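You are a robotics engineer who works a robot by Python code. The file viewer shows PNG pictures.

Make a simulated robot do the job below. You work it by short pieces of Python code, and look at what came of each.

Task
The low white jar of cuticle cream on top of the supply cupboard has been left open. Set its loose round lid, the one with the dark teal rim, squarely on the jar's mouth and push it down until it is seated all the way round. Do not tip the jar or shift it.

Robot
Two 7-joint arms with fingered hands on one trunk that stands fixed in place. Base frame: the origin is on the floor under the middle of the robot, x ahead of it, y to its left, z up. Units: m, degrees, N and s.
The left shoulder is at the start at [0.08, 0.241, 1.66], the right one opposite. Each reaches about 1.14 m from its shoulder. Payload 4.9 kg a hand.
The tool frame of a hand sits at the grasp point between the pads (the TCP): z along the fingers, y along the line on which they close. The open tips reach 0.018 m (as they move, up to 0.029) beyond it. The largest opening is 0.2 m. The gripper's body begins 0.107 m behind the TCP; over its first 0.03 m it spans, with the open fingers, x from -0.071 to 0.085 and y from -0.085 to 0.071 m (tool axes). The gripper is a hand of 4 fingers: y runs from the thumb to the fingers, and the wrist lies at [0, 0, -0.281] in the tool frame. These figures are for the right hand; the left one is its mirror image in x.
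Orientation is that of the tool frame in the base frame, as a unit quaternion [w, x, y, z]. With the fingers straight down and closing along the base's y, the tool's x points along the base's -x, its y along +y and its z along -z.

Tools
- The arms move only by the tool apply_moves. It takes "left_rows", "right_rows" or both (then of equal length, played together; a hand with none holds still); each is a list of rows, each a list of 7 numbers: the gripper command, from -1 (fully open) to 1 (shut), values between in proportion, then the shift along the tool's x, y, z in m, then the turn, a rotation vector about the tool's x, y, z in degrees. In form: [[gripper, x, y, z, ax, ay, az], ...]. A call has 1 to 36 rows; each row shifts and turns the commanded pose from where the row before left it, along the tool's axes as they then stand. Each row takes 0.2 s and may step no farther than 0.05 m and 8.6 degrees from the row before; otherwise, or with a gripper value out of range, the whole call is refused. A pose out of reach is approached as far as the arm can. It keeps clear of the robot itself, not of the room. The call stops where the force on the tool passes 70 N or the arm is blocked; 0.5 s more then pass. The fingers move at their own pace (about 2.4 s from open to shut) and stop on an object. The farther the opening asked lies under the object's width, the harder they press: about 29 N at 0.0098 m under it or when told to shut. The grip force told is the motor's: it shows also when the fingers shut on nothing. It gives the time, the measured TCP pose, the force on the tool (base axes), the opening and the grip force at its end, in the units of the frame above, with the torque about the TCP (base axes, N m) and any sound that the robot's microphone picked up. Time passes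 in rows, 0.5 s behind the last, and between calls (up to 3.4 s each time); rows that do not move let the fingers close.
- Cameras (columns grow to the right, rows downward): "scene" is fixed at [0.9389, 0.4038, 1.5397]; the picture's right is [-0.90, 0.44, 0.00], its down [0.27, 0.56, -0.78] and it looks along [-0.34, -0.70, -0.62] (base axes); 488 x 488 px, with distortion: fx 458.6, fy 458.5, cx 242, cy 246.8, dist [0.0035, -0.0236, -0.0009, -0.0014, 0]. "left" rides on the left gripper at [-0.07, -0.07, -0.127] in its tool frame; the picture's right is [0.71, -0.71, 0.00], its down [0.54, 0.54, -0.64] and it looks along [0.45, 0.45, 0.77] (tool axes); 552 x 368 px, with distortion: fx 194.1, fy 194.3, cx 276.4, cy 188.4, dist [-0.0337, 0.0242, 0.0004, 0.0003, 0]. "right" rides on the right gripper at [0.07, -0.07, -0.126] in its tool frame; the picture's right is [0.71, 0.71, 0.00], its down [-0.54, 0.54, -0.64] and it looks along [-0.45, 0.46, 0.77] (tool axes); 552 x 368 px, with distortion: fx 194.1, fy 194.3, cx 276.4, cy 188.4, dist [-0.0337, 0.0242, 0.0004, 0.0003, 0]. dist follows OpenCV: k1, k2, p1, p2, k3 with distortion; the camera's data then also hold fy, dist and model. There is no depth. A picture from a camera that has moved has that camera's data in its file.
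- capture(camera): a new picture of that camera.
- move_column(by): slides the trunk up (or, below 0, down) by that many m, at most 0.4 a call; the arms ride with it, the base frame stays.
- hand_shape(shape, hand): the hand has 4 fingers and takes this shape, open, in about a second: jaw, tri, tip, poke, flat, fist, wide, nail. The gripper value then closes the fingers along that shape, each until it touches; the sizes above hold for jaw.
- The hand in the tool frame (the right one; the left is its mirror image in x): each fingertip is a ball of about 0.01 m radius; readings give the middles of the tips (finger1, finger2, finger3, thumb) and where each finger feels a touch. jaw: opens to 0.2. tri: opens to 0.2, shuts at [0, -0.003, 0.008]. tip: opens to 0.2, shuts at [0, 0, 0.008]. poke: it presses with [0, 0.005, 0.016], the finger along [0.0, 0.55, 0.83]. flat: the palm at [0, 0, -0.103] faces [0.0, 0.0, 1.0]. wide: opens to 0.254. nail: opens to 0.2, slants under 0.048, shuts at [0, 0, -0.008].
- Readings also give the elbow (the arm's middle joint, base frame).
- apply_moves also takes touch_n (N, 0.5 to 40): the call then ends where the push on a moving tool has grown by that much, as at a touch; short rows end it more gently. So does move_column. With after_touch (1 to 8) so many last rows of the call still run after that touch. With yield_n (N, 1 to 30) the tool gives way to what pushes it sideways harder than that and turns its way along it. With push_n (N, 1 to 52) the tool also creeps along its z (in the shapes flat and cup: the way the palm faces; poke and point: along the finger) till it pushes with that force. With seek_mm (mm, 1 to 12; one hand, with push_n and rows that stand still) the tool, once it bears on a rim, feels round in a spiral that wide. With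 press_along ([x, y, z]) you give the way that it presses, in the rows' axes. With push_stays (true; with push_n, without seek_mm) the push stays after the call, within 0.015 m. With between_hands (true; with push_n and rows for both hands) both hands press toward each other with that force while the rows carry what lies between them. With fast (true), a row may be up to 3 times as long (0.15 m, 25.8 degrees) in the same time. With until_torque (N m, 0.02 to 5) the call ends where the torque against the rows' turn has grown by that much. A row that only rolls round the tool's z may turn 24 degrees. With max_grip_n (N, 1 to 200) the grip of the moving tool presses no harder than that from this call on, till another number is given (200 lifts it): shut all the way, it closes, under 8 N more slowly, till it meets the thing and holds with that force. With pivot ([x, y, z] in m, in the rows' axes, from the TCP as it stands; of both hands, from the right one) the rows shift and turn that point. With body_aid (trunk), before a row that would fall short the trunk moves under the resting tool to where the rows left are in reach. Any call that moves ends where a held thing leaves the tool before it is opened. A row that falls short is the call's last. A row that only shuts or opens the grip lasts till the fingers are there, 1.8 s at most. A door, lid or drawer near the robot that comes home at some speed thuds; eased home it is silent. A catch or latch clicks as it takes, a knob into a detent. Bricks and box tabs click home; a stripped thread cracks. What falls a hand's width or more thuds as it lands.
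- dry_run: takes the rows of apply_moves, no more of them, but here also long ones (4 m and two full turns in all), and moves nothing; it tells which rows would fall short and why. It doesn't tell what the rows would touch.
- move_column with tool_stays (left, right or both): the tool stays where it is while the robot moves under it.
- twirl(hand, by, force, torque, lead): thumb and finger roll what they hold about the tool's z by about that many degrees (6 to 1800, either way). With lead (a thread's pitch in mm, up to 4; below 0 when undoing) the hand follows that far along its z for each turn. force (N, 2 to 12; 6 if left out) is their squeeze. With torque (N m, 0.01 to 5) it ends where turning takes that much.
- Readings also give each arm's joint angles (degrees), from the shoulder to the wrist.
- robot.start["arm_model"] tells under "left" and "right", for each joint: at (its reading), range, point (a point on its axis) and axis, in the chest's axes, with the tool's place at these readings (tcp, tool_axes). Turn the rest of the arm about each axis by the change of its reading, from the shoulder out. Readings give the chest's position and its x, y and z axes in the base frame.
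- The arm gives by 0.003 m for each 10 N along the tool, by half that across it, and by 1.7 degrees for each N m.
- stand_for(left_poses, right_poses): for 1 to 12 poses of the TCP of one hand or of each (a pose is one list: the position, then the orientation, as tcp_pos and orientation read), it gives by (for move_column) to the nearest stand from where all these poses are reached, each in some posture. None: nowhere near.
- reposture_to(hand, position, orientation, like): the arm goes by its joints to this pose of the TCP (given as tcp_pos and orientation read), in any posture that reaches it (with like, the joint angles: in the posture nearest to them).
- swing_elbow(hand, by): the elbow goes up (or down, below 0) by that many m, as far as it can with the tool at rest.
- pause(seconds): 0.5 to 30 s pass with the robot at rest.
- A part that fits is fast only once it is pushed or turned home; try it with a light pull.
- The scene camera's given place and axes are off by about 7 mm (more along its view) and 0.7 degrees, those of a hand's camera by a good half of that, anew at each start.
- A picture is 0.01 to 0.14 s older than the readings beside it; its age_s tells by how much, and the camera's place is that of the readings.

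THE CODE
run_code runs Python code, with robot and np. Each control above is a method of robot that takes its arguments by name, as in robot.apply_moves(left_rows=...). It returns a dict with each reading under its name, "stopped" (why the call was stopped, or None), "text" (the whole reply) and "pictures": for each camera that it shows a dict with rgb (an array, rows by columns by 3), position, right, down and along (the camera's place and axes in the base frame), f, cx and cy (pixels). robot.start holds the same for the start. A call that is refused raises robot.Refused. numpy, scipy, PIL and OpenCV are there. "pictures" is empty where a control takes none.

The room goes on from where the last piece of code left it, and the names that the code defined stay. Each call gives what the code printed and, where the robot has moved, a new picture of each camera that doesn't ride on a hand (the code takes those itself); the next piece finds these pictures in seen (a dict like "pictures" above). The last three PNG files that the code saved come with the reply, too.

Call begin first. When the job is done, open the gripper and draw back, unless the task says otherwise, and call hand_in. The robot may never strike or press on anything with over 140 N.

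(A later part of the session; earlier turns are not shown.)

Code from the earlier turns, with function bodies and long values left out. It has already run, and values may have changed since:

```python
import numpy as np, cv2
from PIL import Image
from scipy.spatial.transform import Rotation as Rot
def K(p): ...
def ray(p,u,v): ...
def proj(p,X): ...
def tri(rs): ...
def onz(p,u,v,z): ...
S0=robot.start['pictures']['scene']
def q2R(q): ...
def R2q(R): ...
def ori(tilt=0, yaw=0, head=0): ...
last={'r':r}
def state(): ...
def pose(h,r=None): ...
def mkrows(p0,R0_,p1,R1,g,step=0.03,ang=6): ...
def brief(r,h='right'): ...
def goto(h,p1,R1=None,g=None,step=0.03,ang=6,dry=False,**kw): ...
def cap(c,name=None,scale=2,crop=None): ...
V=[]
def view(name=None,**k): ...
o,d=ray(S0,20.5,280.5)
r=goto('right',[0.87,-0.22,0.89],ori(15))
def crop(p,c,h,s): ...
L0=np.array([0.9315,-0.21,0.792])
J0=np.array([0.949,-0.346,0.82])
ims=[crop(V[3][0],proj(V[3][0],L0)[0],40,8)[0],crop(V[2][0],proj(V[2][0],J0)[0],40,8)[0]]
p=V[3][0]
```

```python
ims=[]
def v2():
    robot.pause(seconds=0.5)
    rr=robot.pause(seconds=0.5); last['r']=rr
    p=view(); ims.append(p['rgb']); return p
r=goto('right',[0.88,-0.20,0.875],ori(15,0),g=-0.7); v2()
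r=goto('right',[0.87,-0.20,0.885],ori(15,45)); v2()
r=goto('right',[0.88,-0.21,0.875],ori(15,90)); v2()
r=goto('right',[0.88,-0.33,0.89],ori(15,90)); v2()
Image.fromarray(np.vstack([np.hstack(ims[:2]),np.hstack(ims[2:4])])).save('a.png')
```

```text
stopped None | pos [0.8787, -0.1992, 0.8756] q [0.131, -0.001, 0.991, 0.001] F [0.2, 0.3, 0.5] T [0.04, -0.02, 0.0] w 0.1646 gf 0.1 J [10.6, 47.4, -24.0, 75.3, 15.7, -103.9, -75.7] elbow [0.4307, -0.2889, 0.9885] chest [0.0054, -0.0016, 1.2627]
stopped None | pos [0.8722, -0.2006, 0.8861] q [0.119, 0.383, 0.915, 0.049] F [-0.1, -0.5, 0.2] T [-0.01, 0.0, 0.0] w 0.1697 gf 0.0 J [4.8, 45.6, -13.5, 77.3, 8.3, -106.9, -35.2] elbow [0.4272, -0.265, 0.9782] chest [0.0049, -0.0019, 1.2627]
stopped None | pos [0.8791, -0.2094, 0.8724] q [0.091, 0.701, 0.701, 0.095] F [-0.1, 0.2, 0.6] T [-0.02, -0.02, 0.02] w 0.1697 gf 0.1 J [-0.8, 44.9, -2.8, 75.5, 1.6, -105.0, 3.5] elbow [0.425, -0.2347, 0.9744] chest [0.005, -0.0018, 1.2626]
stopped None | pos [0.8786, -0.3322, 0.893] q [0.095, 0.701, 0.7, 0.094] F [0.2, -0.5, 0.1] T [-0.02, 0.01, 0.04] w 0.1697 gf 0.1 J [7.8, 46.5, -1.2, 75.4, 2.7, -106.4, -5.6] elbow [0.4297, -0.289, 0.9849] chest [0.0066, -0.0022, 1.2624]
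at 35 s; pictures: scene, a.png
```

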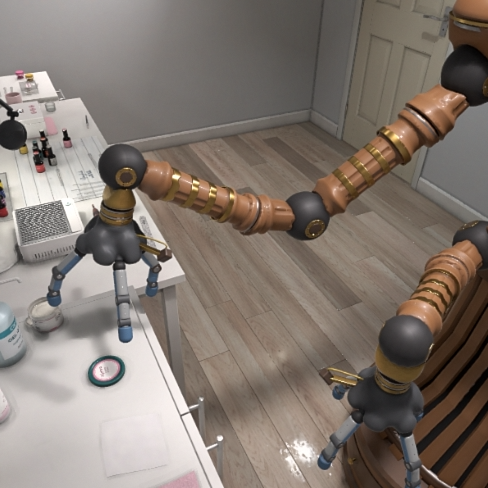

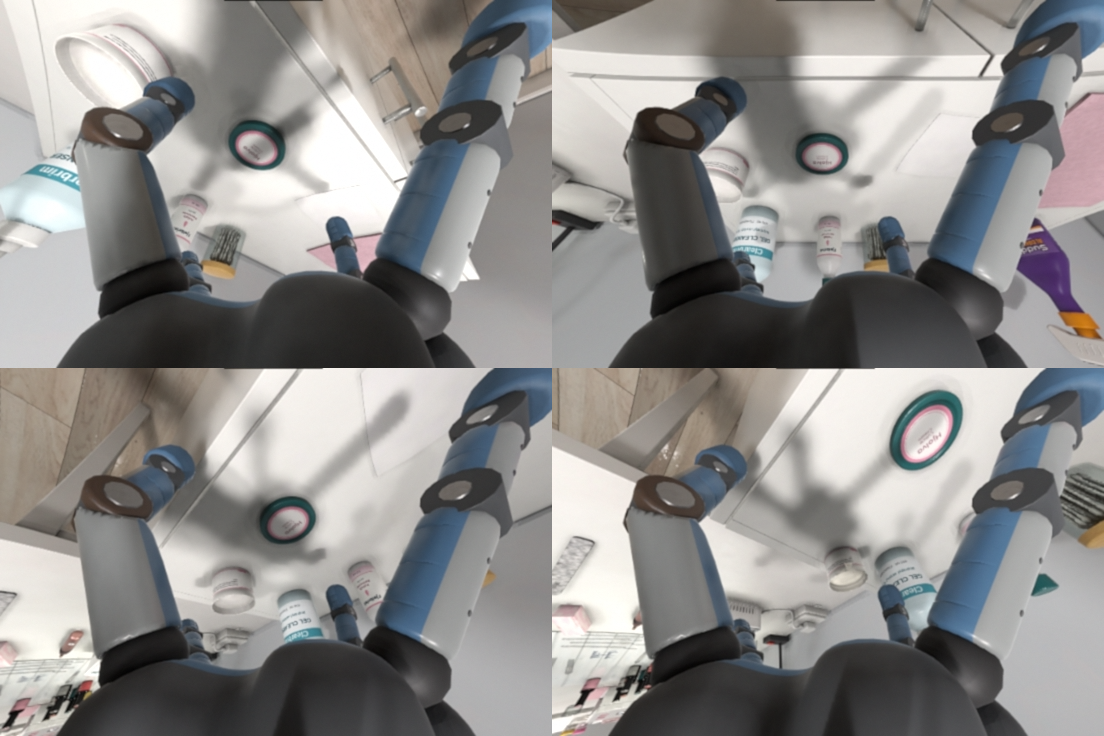

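```python
S1=seen['scene']
th=np.linspace(0,2*np.pi,60)
def circ(c,rad): return np.stack([c[0]+rad*np.cos(th),c[1]+rad*np.sin(th),np.full_like(th,c[2])],1)
def overlay(p,curves,c,h,s,col=(255,0,0)):
    im,(x0,y0)=crop(p,c,h,s); im=np.ascontiguousarray(im)
    for cu in curves:
        for u,v in proj(p,cu):
            cv2.circle(im,(int(round((u-x0+.5)*s-.5)),int(round((v-y0+.5)*s-.5))),1,col,-1)
    return im
Jc=np.array([0.949,-0.346,0.83])
ims=[overlay(V[i][0],[circ(Jc,0.032),circ([0.949,-0.346,0.785],0.033)],proj(V[i][0],Jc)[0],80,3) for i in range(2,8)]
Image.fromarray(np.vstack([np.hstack(ims[:3]),np.hstack(ims[3:])])).save('a.png')
Image.fromarray(np.hstack([crop(S0,(70,320),70,5)[0],crop(S1,(70,320),70,5)[0]])).save('b.png')
r=last['r']
p_,R_=pose('right'); print((p_+R_.apply(r['right_fingertips'])).round(3))
print(r['text'])
```

```text
[[ 0.876 -0.186  0.905]
 [ 0.972 -0.332  0.91 ]
 [ 0.874 -0.477  0.905]
 [ 0.79  -0.332  0.86 ]]
time_s: 34.7
left_tcp_pos: [0.4883, 0.0911, 0.7116]
left_orientation: [-0.001, 0.001, 1.0, 0.001]
left_contact_force: [0.5, 0.8, 0.5]
left_mean force: [-0.17, -0.58, -0.09]
left_wrist_torque: [0.02, 0.0, 0.01]
left_gripper_width: 0.2
left_finger_force: 0.0
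left_shape: jaw
left_fingertips: [[-0.1098, -0.0005, 0.008], [0.0004, 0.1097, 0.0075], [0.1102, -0.0004, 0.0074], [0.0009, -0.1097, 0.0078]]
left_joint angles: [87.8, -45.9, -76.3, 119.2, -45.3, -100.9, 61.9]
left_elbow: [0.1058, -0.0741, 0.9436]
right_tcp_pos: [0.8784, -0.332, 0.8926]
right_orientation: [0.095, 0.702, 0.699, 0.093]
right_contact_force: [0.8, -0.1, 0.3]
right_mean force: [0.13, -0.13, 0.52]
right_wrist_torque: [0.0, 0.02, -0.01]
right_gripper_width: 0.1697
right_finger_force: 0.1
right_shape: tip
right_fingertips: [[0.1459, 0.0002, -0.0136], [0.0005, 0.0947, 0.0082], [-0.1455, -0.0002, -0.0125], [-0.0002, -0.0936, 0.0077]]
right_joint angles: [7.7, 46.5, -1.3, 75.4, 2.6, -106.4, -5.5]
right_elbow: [0.4314, -0.2897, 0.983]
trunk travel left (down, up): [-0.278, 0.562]
chest position: [0.0066, -0.002, 1.2624]
chest axes: [[1.0, 0.0, -0.0041], [0.0, 1.0, 0.0016], [0.0041, -0.0016, 1.0]]
at 35 s; pictures: a.png, b.png
```

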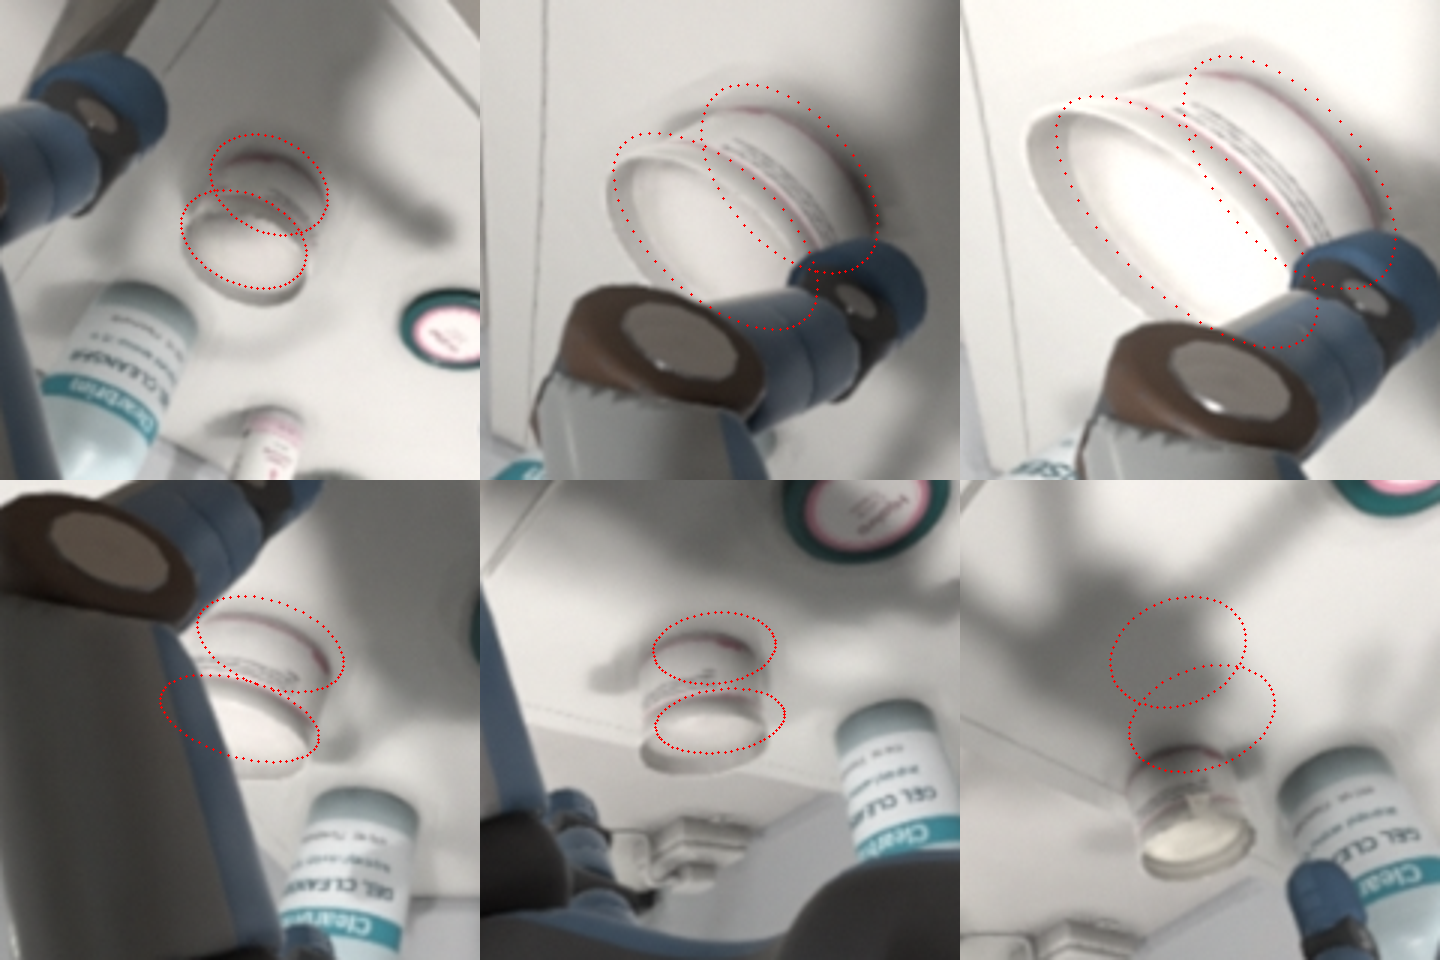

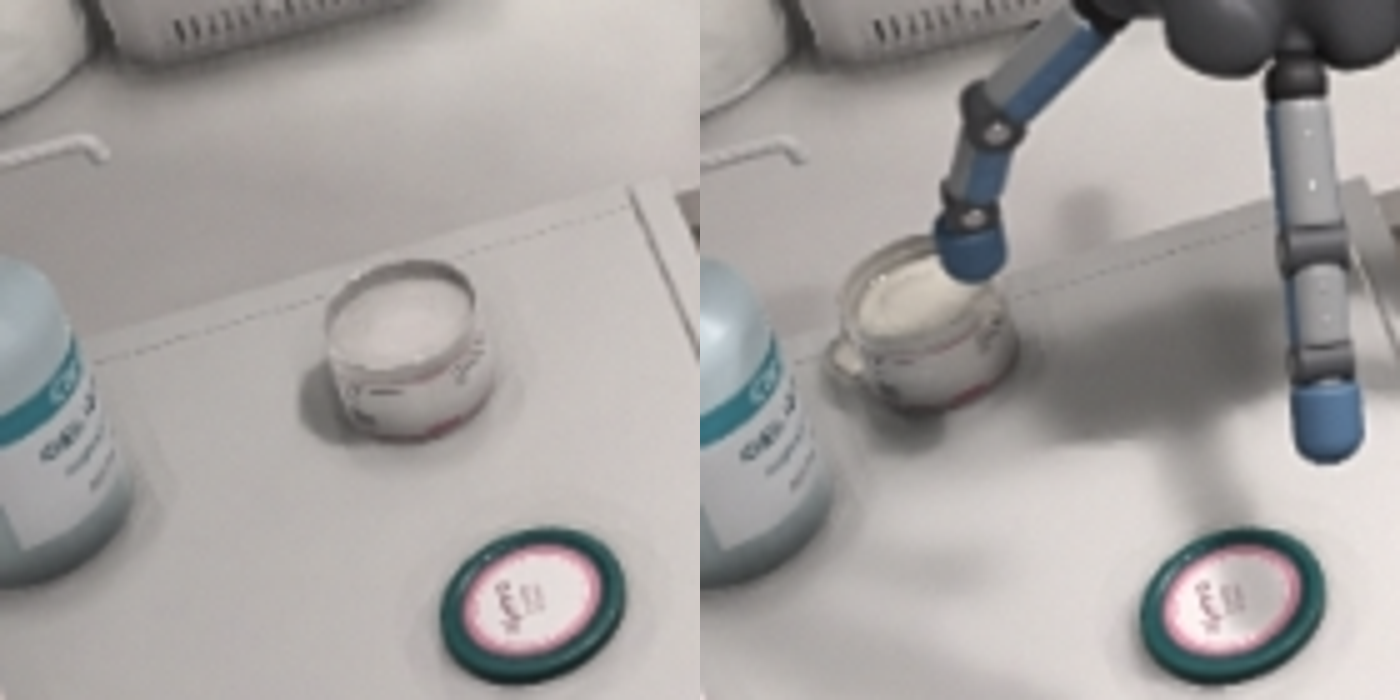

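```python
pA=cap('right')
r=goto('right',[0.82,-0.33,0.92],ori(15,90))
pB=v2()
S2=cap('scene')
Image.fromarray(np.hstack([crop(S0,(60,320),50,7)[0],crop(S2,(60,320),50,7)[0]])).save('a.png')
Image.fromarray(np.hstack([crop(pA,(295,200),50,7)[0],crop(pB,(290,215),50,7)[0]])).save('b.png')
```

```text
stopped None | pos [0.8202, -0.3284, 0.9187] q [0.094, 0.699, 0.703, 0.092] F [0.0, -0.7, -0.7] T [-0.02, 0.0, -0.04] w 0.1697 gf 0.0 J [9.9, 41.9, -3.8, 88.8, 4.5, -115.4, -4.6] elbow [0.4056, -0.2931, 0.9556] chest [0.0041, -0.0028, 1.262]
at 37 s; pictures: scene, a.png, b.png
```

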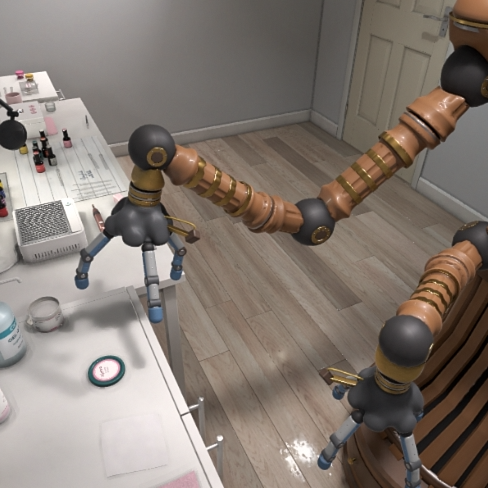

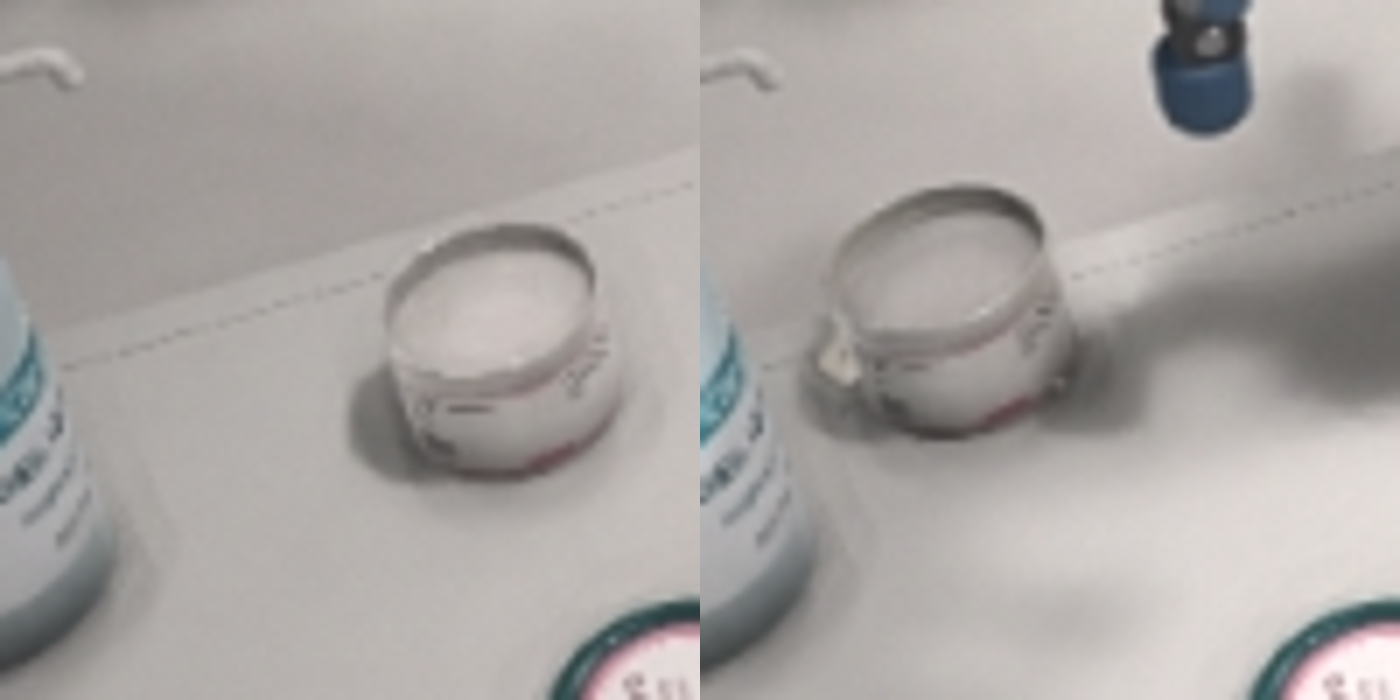

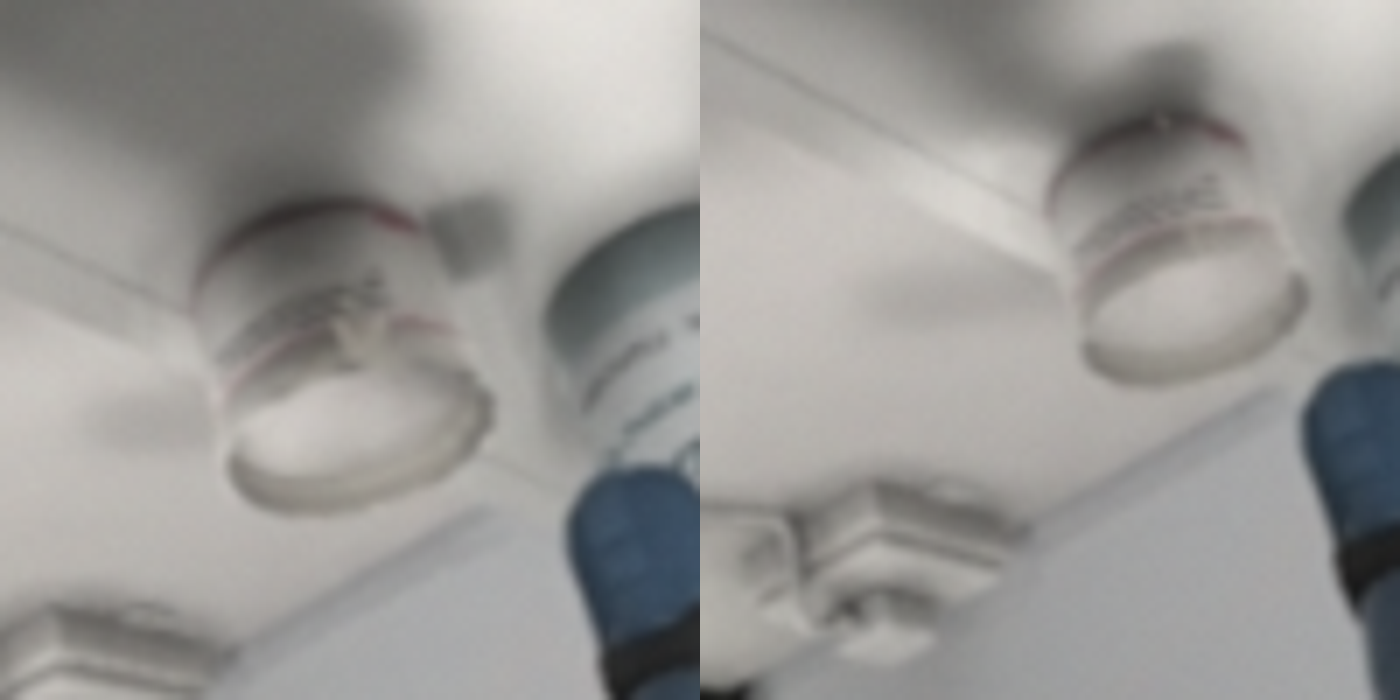

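```python
from scipy.ndimage import map_coordinates, gaussian_filter
from scipy.optimize import least_squares
def lin(img): return (img/255.)**2.2
def ring_edges(p,c,rad,n=48,span=0.006,Rm=None,ch=0,sign=-1,minc=25):
    # search radially for the strongest edge of given sign around a circle
    img=p['rgb'][...,ch].astype(float); out=[]
    for a in np.linspace(0,2*np.pi,n,endpoint=False):
        e=np.array([np.cos(a),np.sin(a),0])
        if Rm is not None: e=Rm.apply(e)
        rs=np.linspace(rad-span,rad+span,61)
        uv=proj(p,np.array(c)+rs[:,None]*e)
        if uv.min()<1 or uv[:,0].max()>img.shape[1]-2 or uv[:,1].max()>img.shape[0]-2: continue
        val=map_coordinates(img,[uv[:,1],uv[:,0]],order=3)
        gr=sign*np.gradient(gaussian_filter(val,2.0))
        i=np.argmax(gr)
        if i<3 or i>57 or (val.max()-val.min())<minc: continue
        w=np.clip(gr-0.6*gr[i],0,None); w[np.abs(np.arange(61)-i)>12]=0
        out.append((w[:,None]*uv).sum(0)/w.sum())
    return np.array(out)
def pink_center(p,guess,h=35):
    u,v=proj(p,guess)[0]; img=p['rgb'].astype(float)
    m=((img[...,0]-img[...,1])>0.15*img[...,0])&(img[...,2]>img[...,1]+3)&(img[...,0]>60)
    yy,xx=np.mgrid[:img.shape[0],:img.shape[1]]
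    m&=(np.hypot(xx-u,yy-v)<h)
    P=np.array([onz(p,a,b,guess[2]) for a,b in zip(xx[m],yy[m])])
    f=least_squares(lambda x:np.hypot(P[:,0]-x[0],P[:,1]-x[1])-x[2],[guess[0],guess[1],0.025],loss='soft_l1',f_scale=0.002)
    return np.array([f.x[0],f.x[1],guess[2]]),f.x[2],m.sum()
E=[];ims=[]
allp=[v[0] for v in V]+[S0]
for i,p in enumerate(allp):
    try:
        c,rad,n=pink_center(p,np.array([0.933,-0.213,0.80]),45 if i in(7,8) else 32)
    except Exception as e: print(i,e);E.append(None);continue
    e=ring_edges(p,c,rad+0.002,span=0.006)
    E.append(e); print(i,c.round(4),round(rad,4),n,len(e))
    im,(x0,y0)=crop(p,proj(p,c)[0],45,4); im=np.ascontiguousarray(im)
    for u,v in e: cv2.circle(im,(int((u-x0+.5)*4),int((v-y0+.5)*4)),1,(255,255,0),-1)
    ims.append(im)
while len(ims)<12: ims.append(ims[0]*0)
Image.fromarray(np.vstack([np.hstack(ims[i:i+4]) for i in (0,4,8)])).save('a.png')
```

```text
0 [ 0.93   -0.2049  0.8   ] 0.0241 25 48
1 [ 0.9284 -0.1966  0.8   ] 0.0345 8 27
2 [ 0.9309 -0.2057  0.8   ] 0.0241 59 48
3 [ 0.9295 -0.2045  0.8   ] 0.0243 275 48
4 [ 0.9293 -0.2074  0.8   ] 0.0242 363 48
5 [ 0.9315 -0.2107  0.8   ] 0.0243 282 48
6 [ 0.9271 -0.2174  0.8   ] 0.0242 335 48
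7 [ 0.9291 -0.2162  0.8   ] 0.0242 638 48
8 [ 0.9291 -0.2178  0.8   ] 0.0242 338 48
9 [ 0.9344 -0.2074  0.8   ] 0.0237 152 48
at 37 s; pictures: a.png
```

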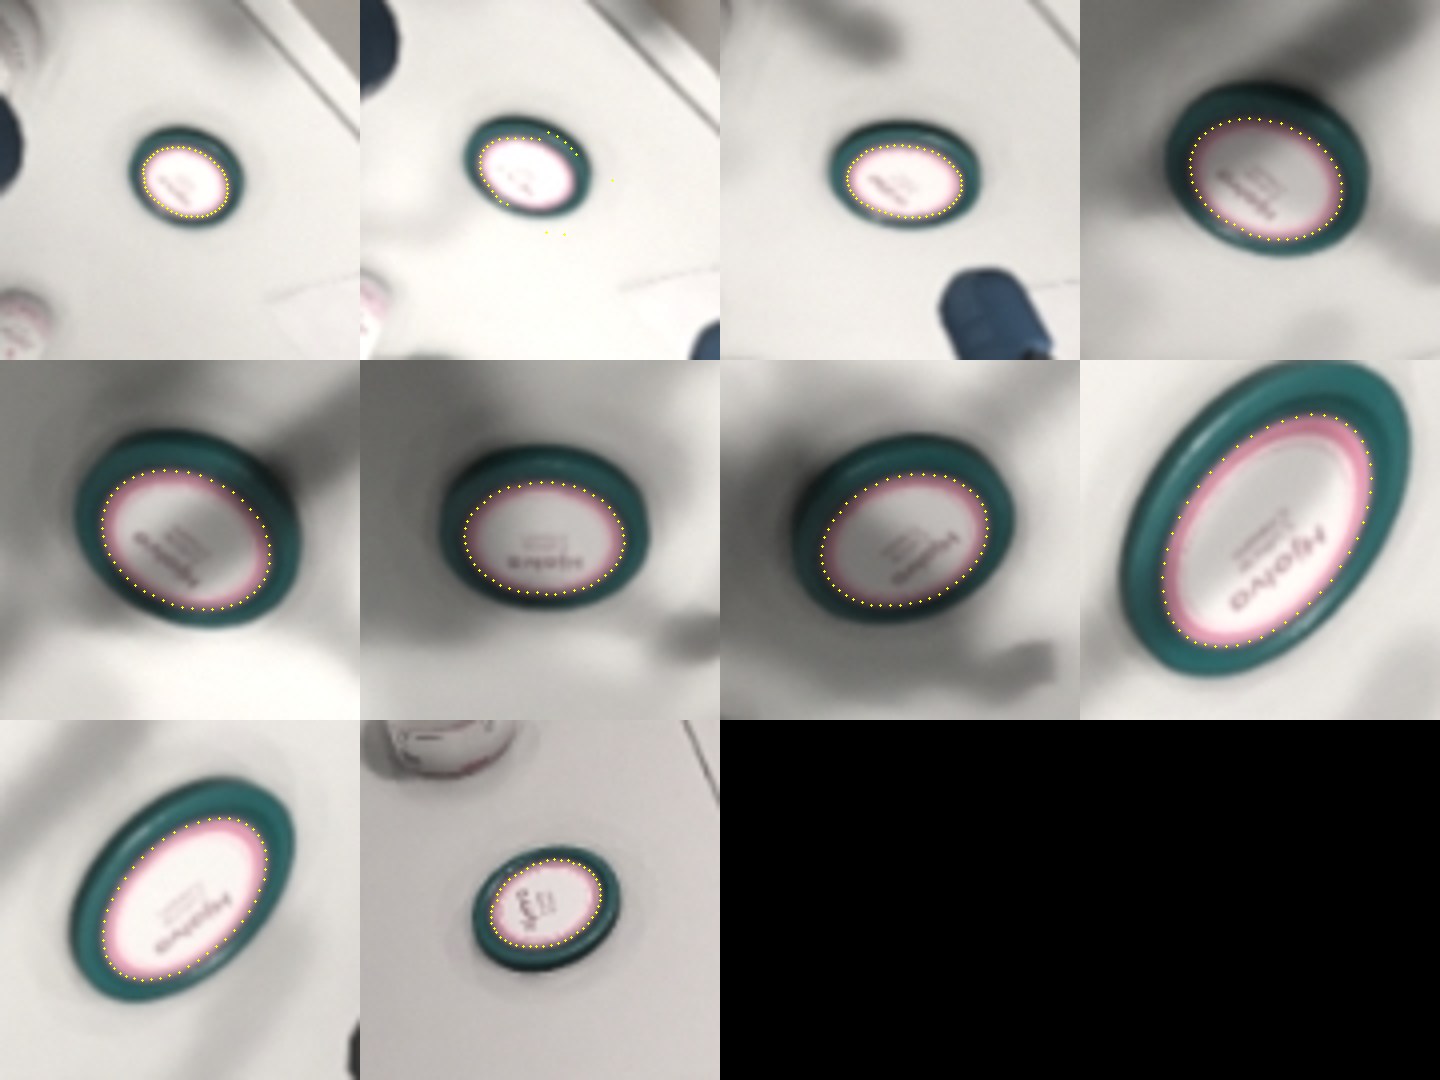

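```python
def camR(p):
    M=np.stack([p['right'],p['down'],p['along']],1); U,_,Vt=np.linalg.svd(M); return U@Vt
def corr(p,x):
    # x: shift (m) and turn (rad) in the camera's own axes
    M=camR(p); q=dict(p); q['position']=np.array(p['position'])+M@x[:3]
    M2=M@Rot.from_rotvec(x[3:6]).as_matrix(); q['right'],q['down'],q['along']=M2[:,0],M2[:,1],M2[:,2]
    return q
def undist(p,uv): return cv2.undistortPoints(np.array(uv,float).reshape(-1,1,2),K(p),np.array(p['dist'],float))[:,0]
def circ_res(p,uv,c,rad,nrm=(0,0,1)):
    # pixel distance from points to the projected circle
    nrm=np.array(nrm,float);nrm/=np.linalg.norm(nrm)
    n=undist(p,uv); D=n[:,:1]*p['right']+n[:,1:]*p['down']+p['along']
    t=((np.array(c)-p['position'])@nrm)/(D@nrm); P=p['position']+t[:,None]*D
    e=P-c; rr=np.linalg.norm(e,axis=1); e/=rr[:,None]
    Q=c+rad*e; T=np.cross(nrm,e)
    a=proj(p,Q); b=proj(p,Q+1e-4*T); tt=b-a; tt/=np.linalg.norm(tt,axis=1)[:,None]
    d=np.array(uv)-a
    return d[:,0]*tt[:,1]-d[:,1]*tt[:,0]
use=[0,2,3,4,5,6,7,8]
def fun(x):
    he=x[:6];c=x[6:9];rad=x[9];res=[he[:3]/0.003,he[3:]/np.radians(0.35)]
    for k,i in enumerate(use):
        d=x[10+6*k:16+6*k]
        p=corr(corr(allp[i],he),d)
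        res+= [circ_res(p,E[i],c,rad)/0.5,d[:3]/0.0004,d[3:]/np.radians(0.1)]
    return np.concatenate(res)
x0=np.r_[np.zeros(6),0.93,-0.21,0.80,0.026,np.zeros(6*len(use))]
f=least_squares(fun,x0,x_scale=0.001)
cov=np.linalg.inv(f.jac.T@f.jac); sd=np.sqrt(np.diag(cov))
print('he',(f.x[:3]*1000).round(1),np.degrees(f.x[3:6]).round(2),'sd',(sd[:3]*1000).round(1),np.degrees(sd[3:6]).round(2))
print('lid',f.x[6:10].round(4),sd[6:10].round(4),f.cost)
HE=f.x[:6].copy(); LID=f.x[6:9].copy(); RP=f.x[9]
for k,i in enumerate(use): print(i,(f.x[10+6*k:13+6*k]*1000).round(2),np.degrees(f.x[13+6*k:16+6*k]).round(2),np.std(circ_res(corr(allp[i],HE),E[i],LID,RP)).round(2))
```

```text
he [ 0.9 -5.7 -5. ] [ 0.02  0.16 -0.41] sd [0.7 2.  2.3] [0.14 0.16 0.17]
lid [ 0.9226 -0.2104  0.7996  0.0261] [0.001  0.0005 0.0031 0.0001] 31.99691383370007
0 [-0.02 -0.1  -0.13] [ 0.04 -0.02 -0.01] 0.21
2 [ 0.17  0.02 -0.1 ] [-0.03  0.07  0.  ] 0.28
3 [-0.41 -0.32 -0.07] [ 0.08 -0.13 -0.03] 0.67
4 [0.49 0.48 0.33] [-0.12  0.15  0.02] 0.91
5 [-0.61 -0.04 -0.07] [-0.   -0.16 -0.02] 0.72
6 [0.2  0.06 0.05] [-0.01  0.05  0.01] 0.27
7 [-0.08 -0.06  0.07] [-0.   -0.03 -0.03] 0.25
8 [ 0.28 -0.14 -0.18] [0.05 0.1  0.01] 0.6
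at 37 s; pictures: none, as the robot has not moved
```

```python
C=lambda p: corr(p,HE)
# scene camera: turn it so that the lid fits
def fs(x):
    p=corr(S0,x); return np.r_[circ_res(p,E[9],LID,RP)/0.5,x[:3]/np.array([.005,.005,.008]),x[3:]/np.radians(.5)]
SE=least_squares(fs,np.zeros(6),x_scale=0.001).x; print(SE[:3]*1000,np.degrees(SE[3:]))
CS=lambda p: corr(p,SE)
print('new jar',tri([ray(CS(S2),43.4,306.8),ray(C(pB),310.2,208.8),ray(C(pA),295.9,211.6)]))
u0,v0=[int(a-40) for a in proj(V[2][0],J0)[0]]
print('old jar',tri([ray(CS(S0),79.6,312.8),ray(C(V[2][0]),u0+(955-640)/8-.5,v0+402/8-.5)]))
print('spout',tri([ray(CS(S0),20.5,280.5),ray(C(V[3][0]),28.5,243)]))
Image.fromarray(np.vstack([np.hstack([cv2.resize(V[i][0]['rgb'],None,fx=1.5,fy=1.5,interpolation=cv2.INTER_CUBIC) for i in ii]) for ii in ((2,5),(6,8))])).save('a.png')
for t in (20,24,28,32,40,50):
    print(t,[robot.stand_for(right_poses=[[1.02,-0.385,0.85]+R2q(ori(t,0,hd))])['text'] for hd in (-30,-10,10)])
```

```text
[ 4.67899536 -1.00137743 -6.03635927] [0.35348747 0.45922026 0.07116187]
new jar (array([ 1.00447072, -0.39497812,  0.83960411]), [np.float64(0.001557414589899577), np.float64(0.001753143949552089), np.float64(0.0006760977943119176)])
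old jar (array([ 0.93978086, -0.34709495,  0.8390595 ]), [np.float64(0.0008894437403075635), np.float64(0.0008894437403074321)])
spout (array([ 1.02091421, -0.33961611,  0.96739759]), [np.float64(0.000805230523450081), np.float64(0.000805230523450103)])
20 ['by: None', 'by: None', 'by: None']
24 ['by: None', 'by: None', 'by: None']
28 ['by: None', 'by: -0.1', 'by: None']
32 ['by: -0.1', 'by: -0.1', 'by: -0.1']
40 ['by: -0.1', 'by: -0.1', 'by: -0.1']
50 ['by: -0.2', 'by: -0.2', 'by: -0.2']
at 37 s; pictures: scene, a.png
```

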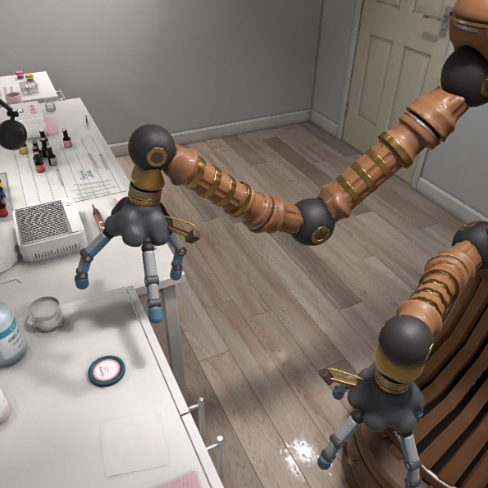

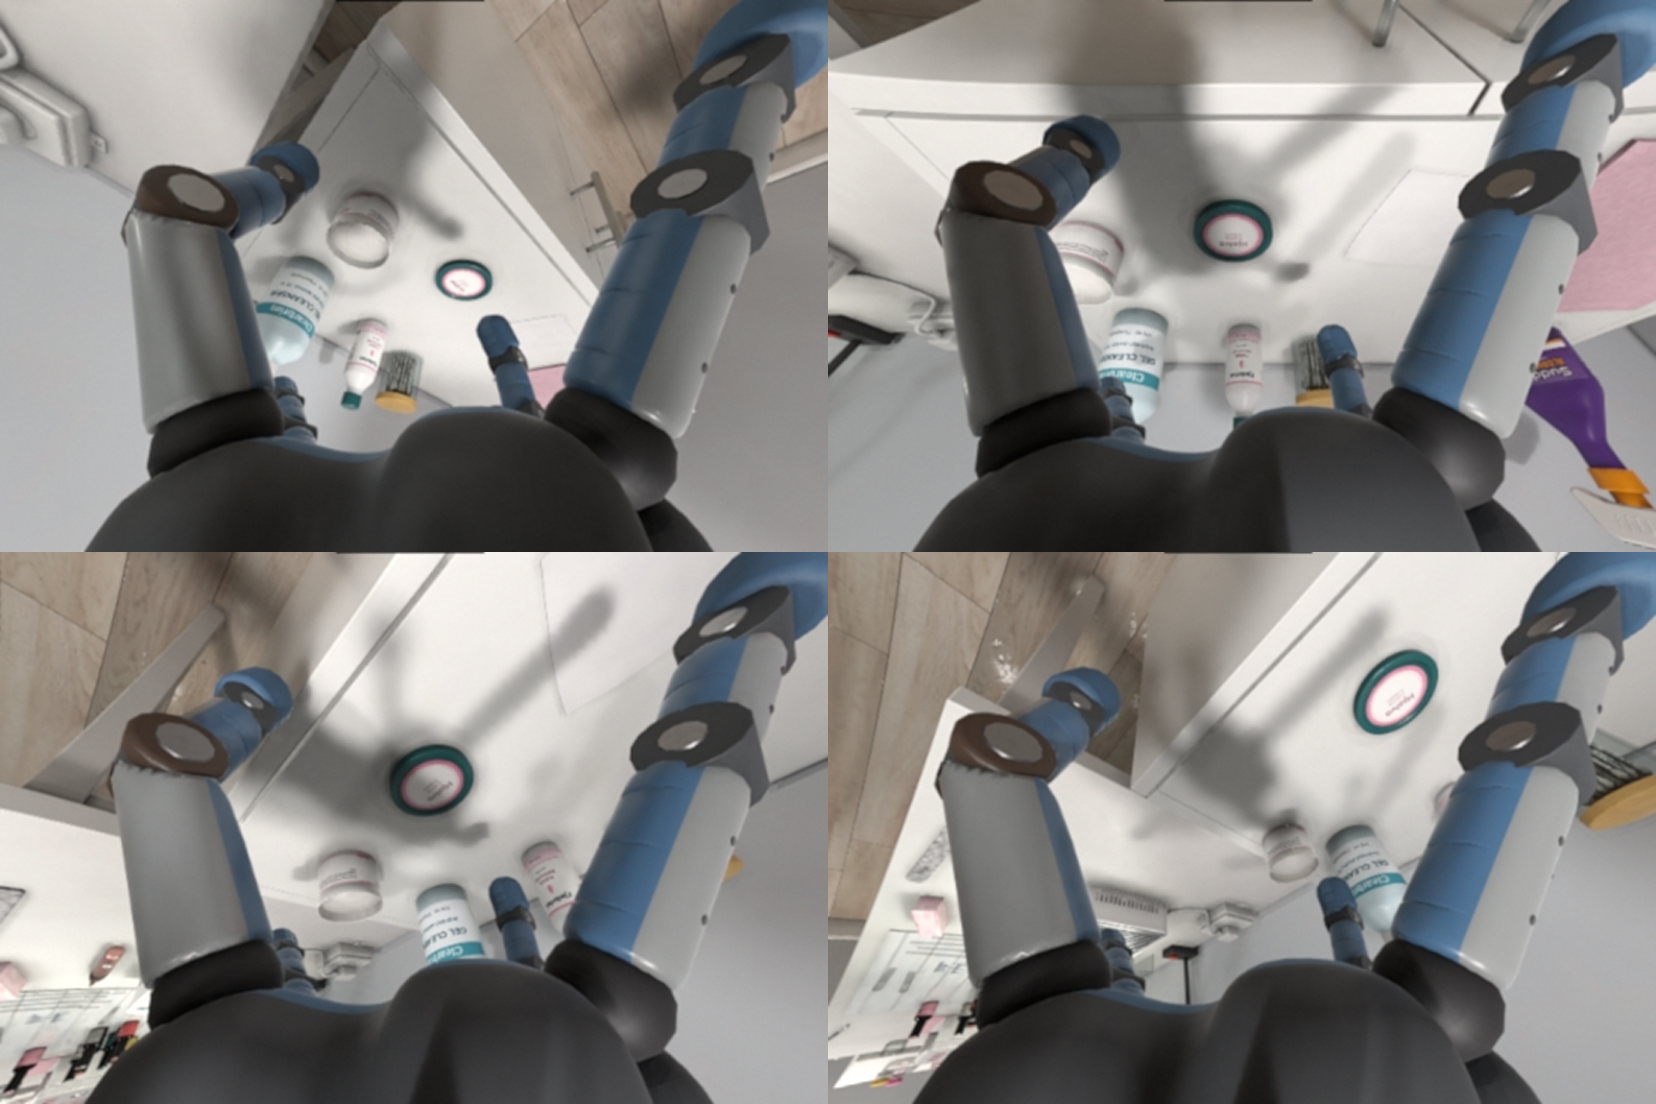

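```python
d=goto('left',[0.45,0.33,0.80],dry=True)
r=goto('left',[0.45,0.33,0.80])
# bottle axis from silhouettes / label; cupboard edges
p5=C(V[5][0]);p6=C(V[6][0]);p2=C(V[2][0]);p8=C(V[8][0])
print('bottle',tri([ray(p5,(1138-828)/1.5,365/1.5),ray(p6,452/1.5,(945-552)/1.5),ray(p2,290/1.5,315/1.5),ray(p8,(1368-828)/1.5,(880-552)/1.5)]))
for z in (0.785,0.79):
    print(z,'front edge',[onz(p5,(u-828)/1.5,v/1.5,z).round(4) for u,v in ((900,83),(1200,86),(1440,87))])
    print(z,'gap',[onz(p5,(u-828)/1.5,v/1.5,z).round(4) for u,v in ((900,113),(1200,116),(1440,116))])
    print(z,'gap p6',[onz(p6,u/1.5,(v-552)/1.5,z).round(4) for u,v in ((245,818),(445,556))])
    print(z,'edge p6',[onz(p6,u/1.5,(v-552)/1.5,z).round(4) for u,v in ((405,556),)])
Image.fromarray(V[5][0]['rgb']).crop((150,20,480,130)).resize((1650,550),Image.BICUBIC).save('a.png')
```

```text
left hand would fall short: row 8, 9 (row 8: joint 1, 6 at its end (1 is at the shoulder); short by 0.029 m and 0.0 degrees; another posture of the arm reaches the last pose; with body_aid the robot looks for a place from which the rows are in reach)
left fingertips at the last pose, as now bent (base frame): [[0.559, 0.331, 0.792], [0.449, 0.441, 0.792], [0.339, 0.332, 0.792], [0.449, 0.221, 0.792]]
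stopped None | pos [0.4565, 0.2765, 0.7789] q [0.002, 0.0, 1.0, 0.004] F [0.0, -0.9, 0.2] T [0.01, -0.02, -0.01] w 0.2 gf 0.1 J [106.1, -39.4, -78.9, 132.7, -43.7, -115.2, 37.0] elbow [0.1948, -0.0123, 0.9103] chest [0.0054, -0.0023, 1.2594]
    left hand out of reach, approached as far as the arm can: row 8 (row 8: joint 1, 6 at its end (1 is at the shoulder); short by 0.03 m and 0.0 degrees)
bottle (array([ 1.09344218, -0.33788524,  0.86070403]), [np.float64(0.008474233190882858), np.float64(0.0038697227274492384), np.float64(0.0036342870674709914), np.float64(0.004074315818819384)])
0.785 front edge [array([ 0.8125, -0.4025,  0.785 ]), array([ 0.8104, -0.226 ,  0.785 ]), array([ 0.8103, -0.0826,  0.785 ])]
0.785 gap [array([ 0.8289, -0.4192,  0.785 ]), array([ 0.8277, -0.228 ,  0.785 ]), array([ 0.8267, -0.0733,  0.785 ])]
0.785 gap p6 [array([ 0.8289, -0.3412,  0.785 ]), array([ 0.8255, -0.1143,  0.785 ])]
0.785 edge p6 [array([ 0.8113, -0.1286,  0.785 ])]
0.79 front edge [array([ 0.8105, -0.3973,  0.79  ]), array([ 0.8085, -0.2253,  0.79  ]), array([ 0.8085, -0.0856,  0.79  ])]
0.79 gap [array([ 0.8266, -0.4136,  0.79  ]), array([ 0.8254, -0.2273,  0.79  ]), array([ 0.8244, -0.0765,  0.79  ])]
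0.79 gap p6 [array([ 0.8274, -0.3359,  0.79  ]), array([ 0.8241, -0.1148,  0.79  ])]
0.79 edge p6 [array([ 0.8103, -0.1288,  0.79  ])]
at 40 s; pictures: scene, a.png
```

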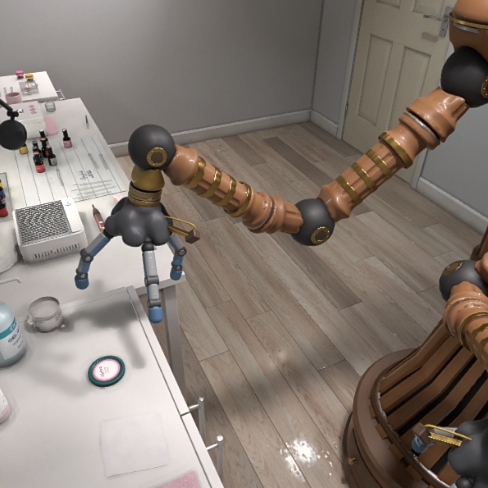

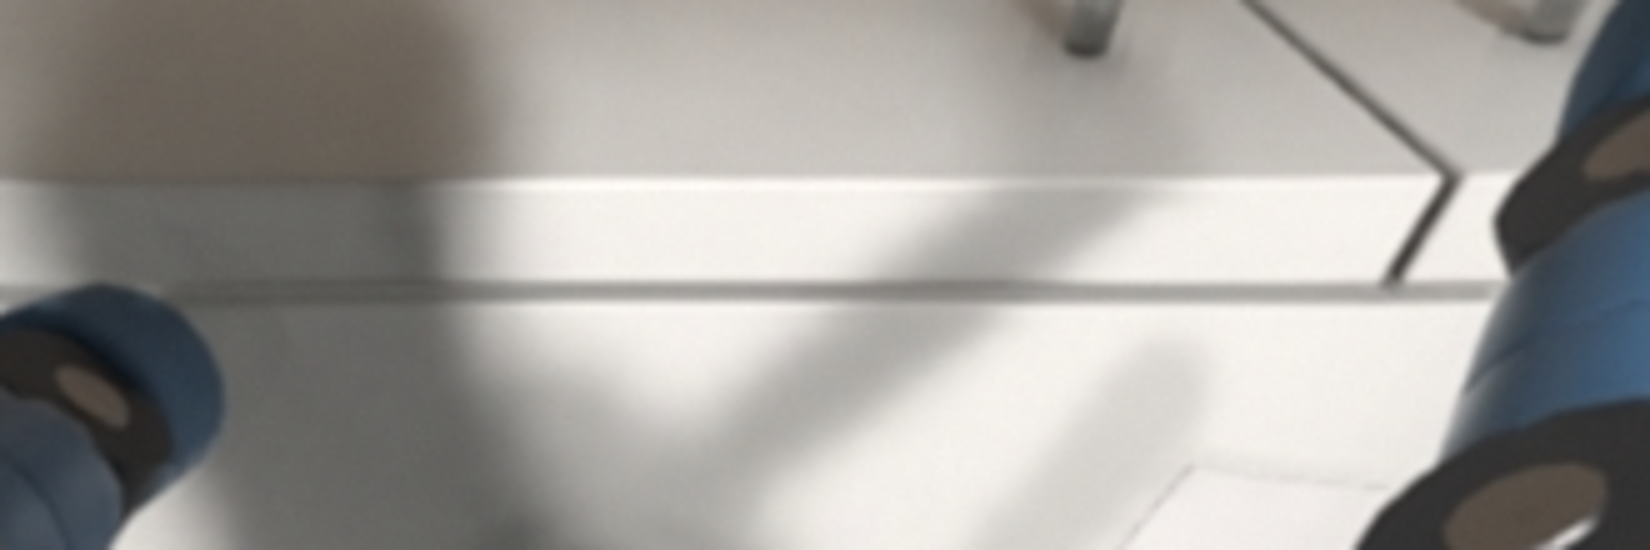

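```python
try:
    r=robot.reposture_to(hand='left',position=[0.45,0.42,0.76],orientation=R2q(ori(25)),like=[38.8,9.1,-22.6,107.1,3.8,-105,-104.8]); last['r']=r; brief(r,'left')
except robot.Refused as e: print('refused',e)
r=goto('right',[0.87,-0.28,0.90],ori(24,0,-5),g=-0.3)
```

```text
stopped None | pos [0.45, 0.4198, 0.7591] q [0.217, 0.0, 0.976, 0.0] F [0.0, -0.6, 0.1] T [-0.03, 0.04, -0.02] w 0.2 gf 0.1 J [-44.5, 58.2, 121.0, 137.4, -21.9, -98.9, -6.7] elbow [0.3696, 0.0105, 1.0065] chest [0.0057, -0.0019, 1.2594]
stopped None | pos [0.8706, -0.2793, 0.9003] q [0.209, 0.044, 0.977, -0.009] F [0.3, 0.2, -0.9] T [0.04, 0.0, 0.0] w 0.1294 gf 0.0 J [19.8, 42.5, -26.3, 87.5, 13.9, -101.4, -75.0] elbow [0.3976, -0.3353, 0.9542] chest [0.0057, -0.0019, 1.2593]
at 57 s; pictures: scene
```

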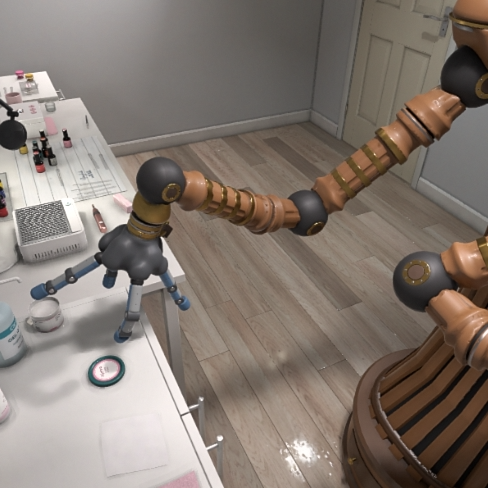

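```python
r=robot.move_column(by=-0.02); last['r']=r
r=robot.move_column(by=-0.11,tool_stays='right'); last['r']=r; brief(r); print(r['left_tcp_pos'],r['left_elbow'])
JAR=np.array([1.0045,-0.395,0.8396])
ZT=0.789
def hand_pts(w):
    P=[]
    def seg(a,b,rad,nm):
        for t in np.linspace(0,1,12): P.append((np.array(a)*(1-t)+np.array(b)*t,rad,nm))
    seg([0.146,0,-0.0125],[0.05,0,-0.115],0.012,'f1'); seg([-0.146,0,-0.0125],[-0.05,0,-0.115],0.012,'f3')
    for s,nm in((1,'f2'),(-1,'th')):
        y=w/2+0.01
        seg([0,s*y,0.008],[0,s*(y+0.025),-0.045],0.010,nm); seg([0,s*(y+0.025),-0.045],[0,s*0.05,-0.115],0.012,nm)
    for a in ([.042,0],[-.042,0],[0,.042],[0,-.042]): P.append((np.array(a+[-0.135]),0.032,'palm'))
    P.append((np.array([0,0,-0.15]),0.05,'palm'))
    seg([0.07,-0.07,-0.126],[0.03,-0.03,-0.2],0.018,'cam')
    return P
def dcyl(X,c,rad,z0,z1):
    a=np.hypot(X[0]-c[0],X[1]-c[1])-rad; b=max(z0-X[2],X[2]-z1)
    return np.hypot(max(a,0),max(b,0))+min(max(a,b),0)
def dseg(X,a,b):
    a=np.array(a);b=np.array(b);t=np.clip((X-a)@(b-a)/((b-a)@(b-a)),0,1);return np.linalg.norm(X-a-t*(b-a))
def dbox(X,lo,hi):
    q=np.maximum(np.array(lo)-X,X-np.array(hi)); return np.linalg.norm(np.maximum(q,0))+min(q.max(),0)
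BOT=[1.097,-0.345]
def clear(p,R,w=0.072,show=True):
    out={}
    for x,rad,nm in hand_pts(w):
        X=np.array(p)+R.apply(x)
        ds={'top':dbox(X,[0.809,-0.44,0],[1.25,0.33,ZT]),
            'bottle':min(dcyl(X,BOT,0.038,ZT,0.925),dcyl(X,BOT,0.02,ZT,0.99)),
            'spout':min(dseg(X,[1.021,-0.34,0.967],[1.025,-0.34,0.98]),dseg(X,[1.025,-0.34,0.98],BOT+[0.98]))-0.005,
            'pink':dcyl(X,[1.125,-0.21],0.025,ZT,0.92),'jar':dcyl(X,JAR,0.034,ZT,JAR[2])}
        for k,v in ds.items():
            v-=rad
            if k not in out or v<out[k][0]: out[k]=(round(float(v),3),nm)
    if show: print(out)
    return out
def tcp_for(c,R): return np.array(c)-R.apply([0,0,0.008])
for t in (18,20,22,24,26):
  for hd in (-10,-20):
    R_=ori(t,0,hd); P=tcp_for(JAR+[0,0,0.008],R_)
    p0,R0_=pose('right')
    d=robot.dry_run(right_rows=mkrows(p0,R0_,P,R_,0.0))
    print(t,hd,d['text'].split('\n')[0][:200]); clear(P,R_)
```

```text
stopped None | pos [0.8716, -0.2821, 0.8801] q [0.209, 0.044, 0.977, -0.009] F [0.8, -0.5, -0.1] T [0.01, -0.01, 0.0] w 0.1294 gf 0.1 J [18.9, 51.0, -24.9, 88.9, 17.4, -110.8, -73.2] elbow [0.4357, -0.3441, 0.8815] chest [0.0057, -0.0012, 1.1322]
[0.4479, 0.4205, 0.6304] [0.3693, 0.008, 0.883]
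18 -10 every row is in reach
{'top': (0.021, 'f1'), 'bottle': (0.018, 'f3'), 'spout': (0.019, 'palm'), 'pink': (0.13, 'f2'), 'jar': (0.004, 'f2')}
18 -20 every row is in reach
{'top': (0.021, 'f1'), 'bottle': (0.029, 'f2'), 'spout': (0.01, 'palm'), 'pink': (0.122, 'f2'), 'jar': (0.004, 'f2')}
20 -10 every row is in reach
{'top': (0.016, 'f1'), 'bottle': (0.018, 'f3'), 'spout': (0.023, 'palm'), 'pink': (0.132, 'f2'), 'jar': (0.004, 'f2')}
20 -20 every row is in reach
{'top': (0.016, 'f1'), 'bottle': (0.029, 'f2'), 'spout': (0.013, 'palm'), 'pink': (0.122, 'f2'), 'jar': (0.004, 'f2')}
22 -10 every row is in reach
{'top': (0.011, 'f1'), 'bottle': (0.019, 'f3'), 'spout': (0.026, 'palm'), 'pink': (0.133, 'f2'), 'jar': (0.004, 'f2')}
22 -20 every row is in reach
{'top': (0.011, 'f1'), 'bottle': (0.029, 'f2'), 'spout': (0.017, 'palm'), 'pink': (0.123, 'f2'), 'jar': (0.004, 'f2')}
24 -10 every row is in reach
{'top': (0.006, 'f1'), 'bottle': (0.02, 'f3'), 'spout': (0.03, 'palm'), 'pink': (0.134, 'f2'), 'jar': (0.004, 'f2')}
24 -20 every row is in reach
{'top': (0.006, 'f1'), 'bottle': (0.029, 'f2'), 'spout': (0.021, 'palm'), 'pink': (0.124, 'f2'), 'jar': (0.004, 'f2')}
26 -10 every row is in reach
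{'top': (0.001, 'f1'), 'bottle': (0.02, 'f3'), 'spout': (0.032, 'palm'), 'pink': (0.135, 'f2'), 'jar': (0.004, 'f2')}
26 -20 every row is in reach
{'top': (0.001, 'f1'), 'bottle': (0.029, 'f2'), 'spout': (0.025, 'palm'), 'pink': (0.125, 'f2'), 'jar': (0.004, 'f2')}
at 60 s; pictures: scene
```

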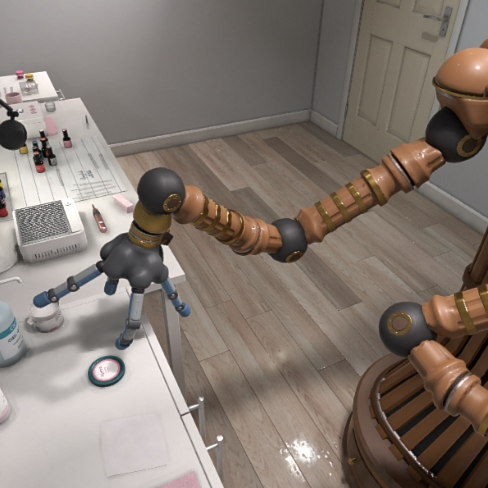

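```python
from scipy.spatial.transform import Slerp
def pathclear(wps,w):
    p0,R0_=pose('right'); best={}
    for p1,R1 in wps:
        sl=Slerp([0,1],Rot.concatenate([R0_,R1]))
        for t in np.linspace(0,1,9):
            o=clear(p0*(1-t)+np.array(p1)*t,sl(t),w,False)
            for k,v in o.items():
                if k not in best or v[0]<best[k][0]: best[k]=v
        p0,R0_=np.array(p1),R1
    print(best); return best
RJ=ori(22,0,-13)
wps=[([0.85,-0.30,0.875],ori(25,0,-10)),([0.86,-0.37,0.88],ori(25,0,-13)),([0.93,-0.385,0.885],RJ),([0.985,-0.398,0.885],RJ)]
b=pathclear(wps,0.11)
if min(v[0] for v in b.values())>0.012:
    for i,(p_,R_) in enumerate(wps):
        r=goto('right',p_,R_,g=-0.1,step=0.02)
        if r['stopped']: break
        if i>=2: v2()
    Image.fromarray(np.hstack([crop(V[i][0],proj(V[i][0],JAR)[0],70,5)[0] for i in(-2,-1)])).save('a.png')
    Image.fromarray(V[-1][0]['rgb']).resize((1104,736),Image.LANCZOS).save('b.png')
```

```text
{'top': (0.041, 'f1'), 'bottle': (0.035, 'f3'), 'spout': (0.03, 'f3'), 'pink': (0.118, 'f3'), 'jar': (0.036, 'f2')}
stopped None | pos [0.8498, -0.3, 0.8742] q [0.215, 0.086, 0.973, -0.018] F [0.9, -0.4, -0.3] T [0.03, 0.02, 0.0] w 0.1101 gf 0.0 J [20.5, 48.2, -24.9, 93.7, 14.8, -112.6, -70.2] elbow [0.4235, -0.3466, 0.8631] chest [0.0057, -0.0012, 1.1322]
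stopped None | pos [0.8576, -0.3697, 0.8785] q [0.215, 0.108, 0.97, -0.023] F [-0.1, 0.5, 0.1] T [0.03, -0.02, 0.01] w 0.109 gf 0.2 J [24.4, 49.8, -23.3, 90.2, 15.3, -110.8, -73.4] elbow [0.4191, -0.3784, 0.8702] chest [0.0058, -0.0015, 1.1321]
stopped None | pos [0.9316, -0.3835, 0.8858] q [0.187, 0.112, 0.976, -0.023] F [-0.2, 0.2, 0.4] T [0.01, -0.03, 0.02] w 0.109 gf 0.0 J [20.9, 60.2, -22.1, 69.3, 16.7, -104.2, -75.1] elbow [0.4678, -0.3714, 0.9461] chest [0.0062, -0.0015, 1.1321]
stopped None | pos [0.9852, -0.4006, 0.8861] q [0.187, 0.112, 0.976, -0.024] F [-0.6, -0.8, 1.2] T [0.0, -0.05, 0.02] w 0.109 gf 0.1 J [18.5, 67.8, -21.6, 52.3, 17.1, -95.1, -77.9] elbow [0.4904, -0.362, 1.0003] chest [0.0052, -0.0016, 1.1336]
at 66 s; pictures: scene, a.png, b.png
```

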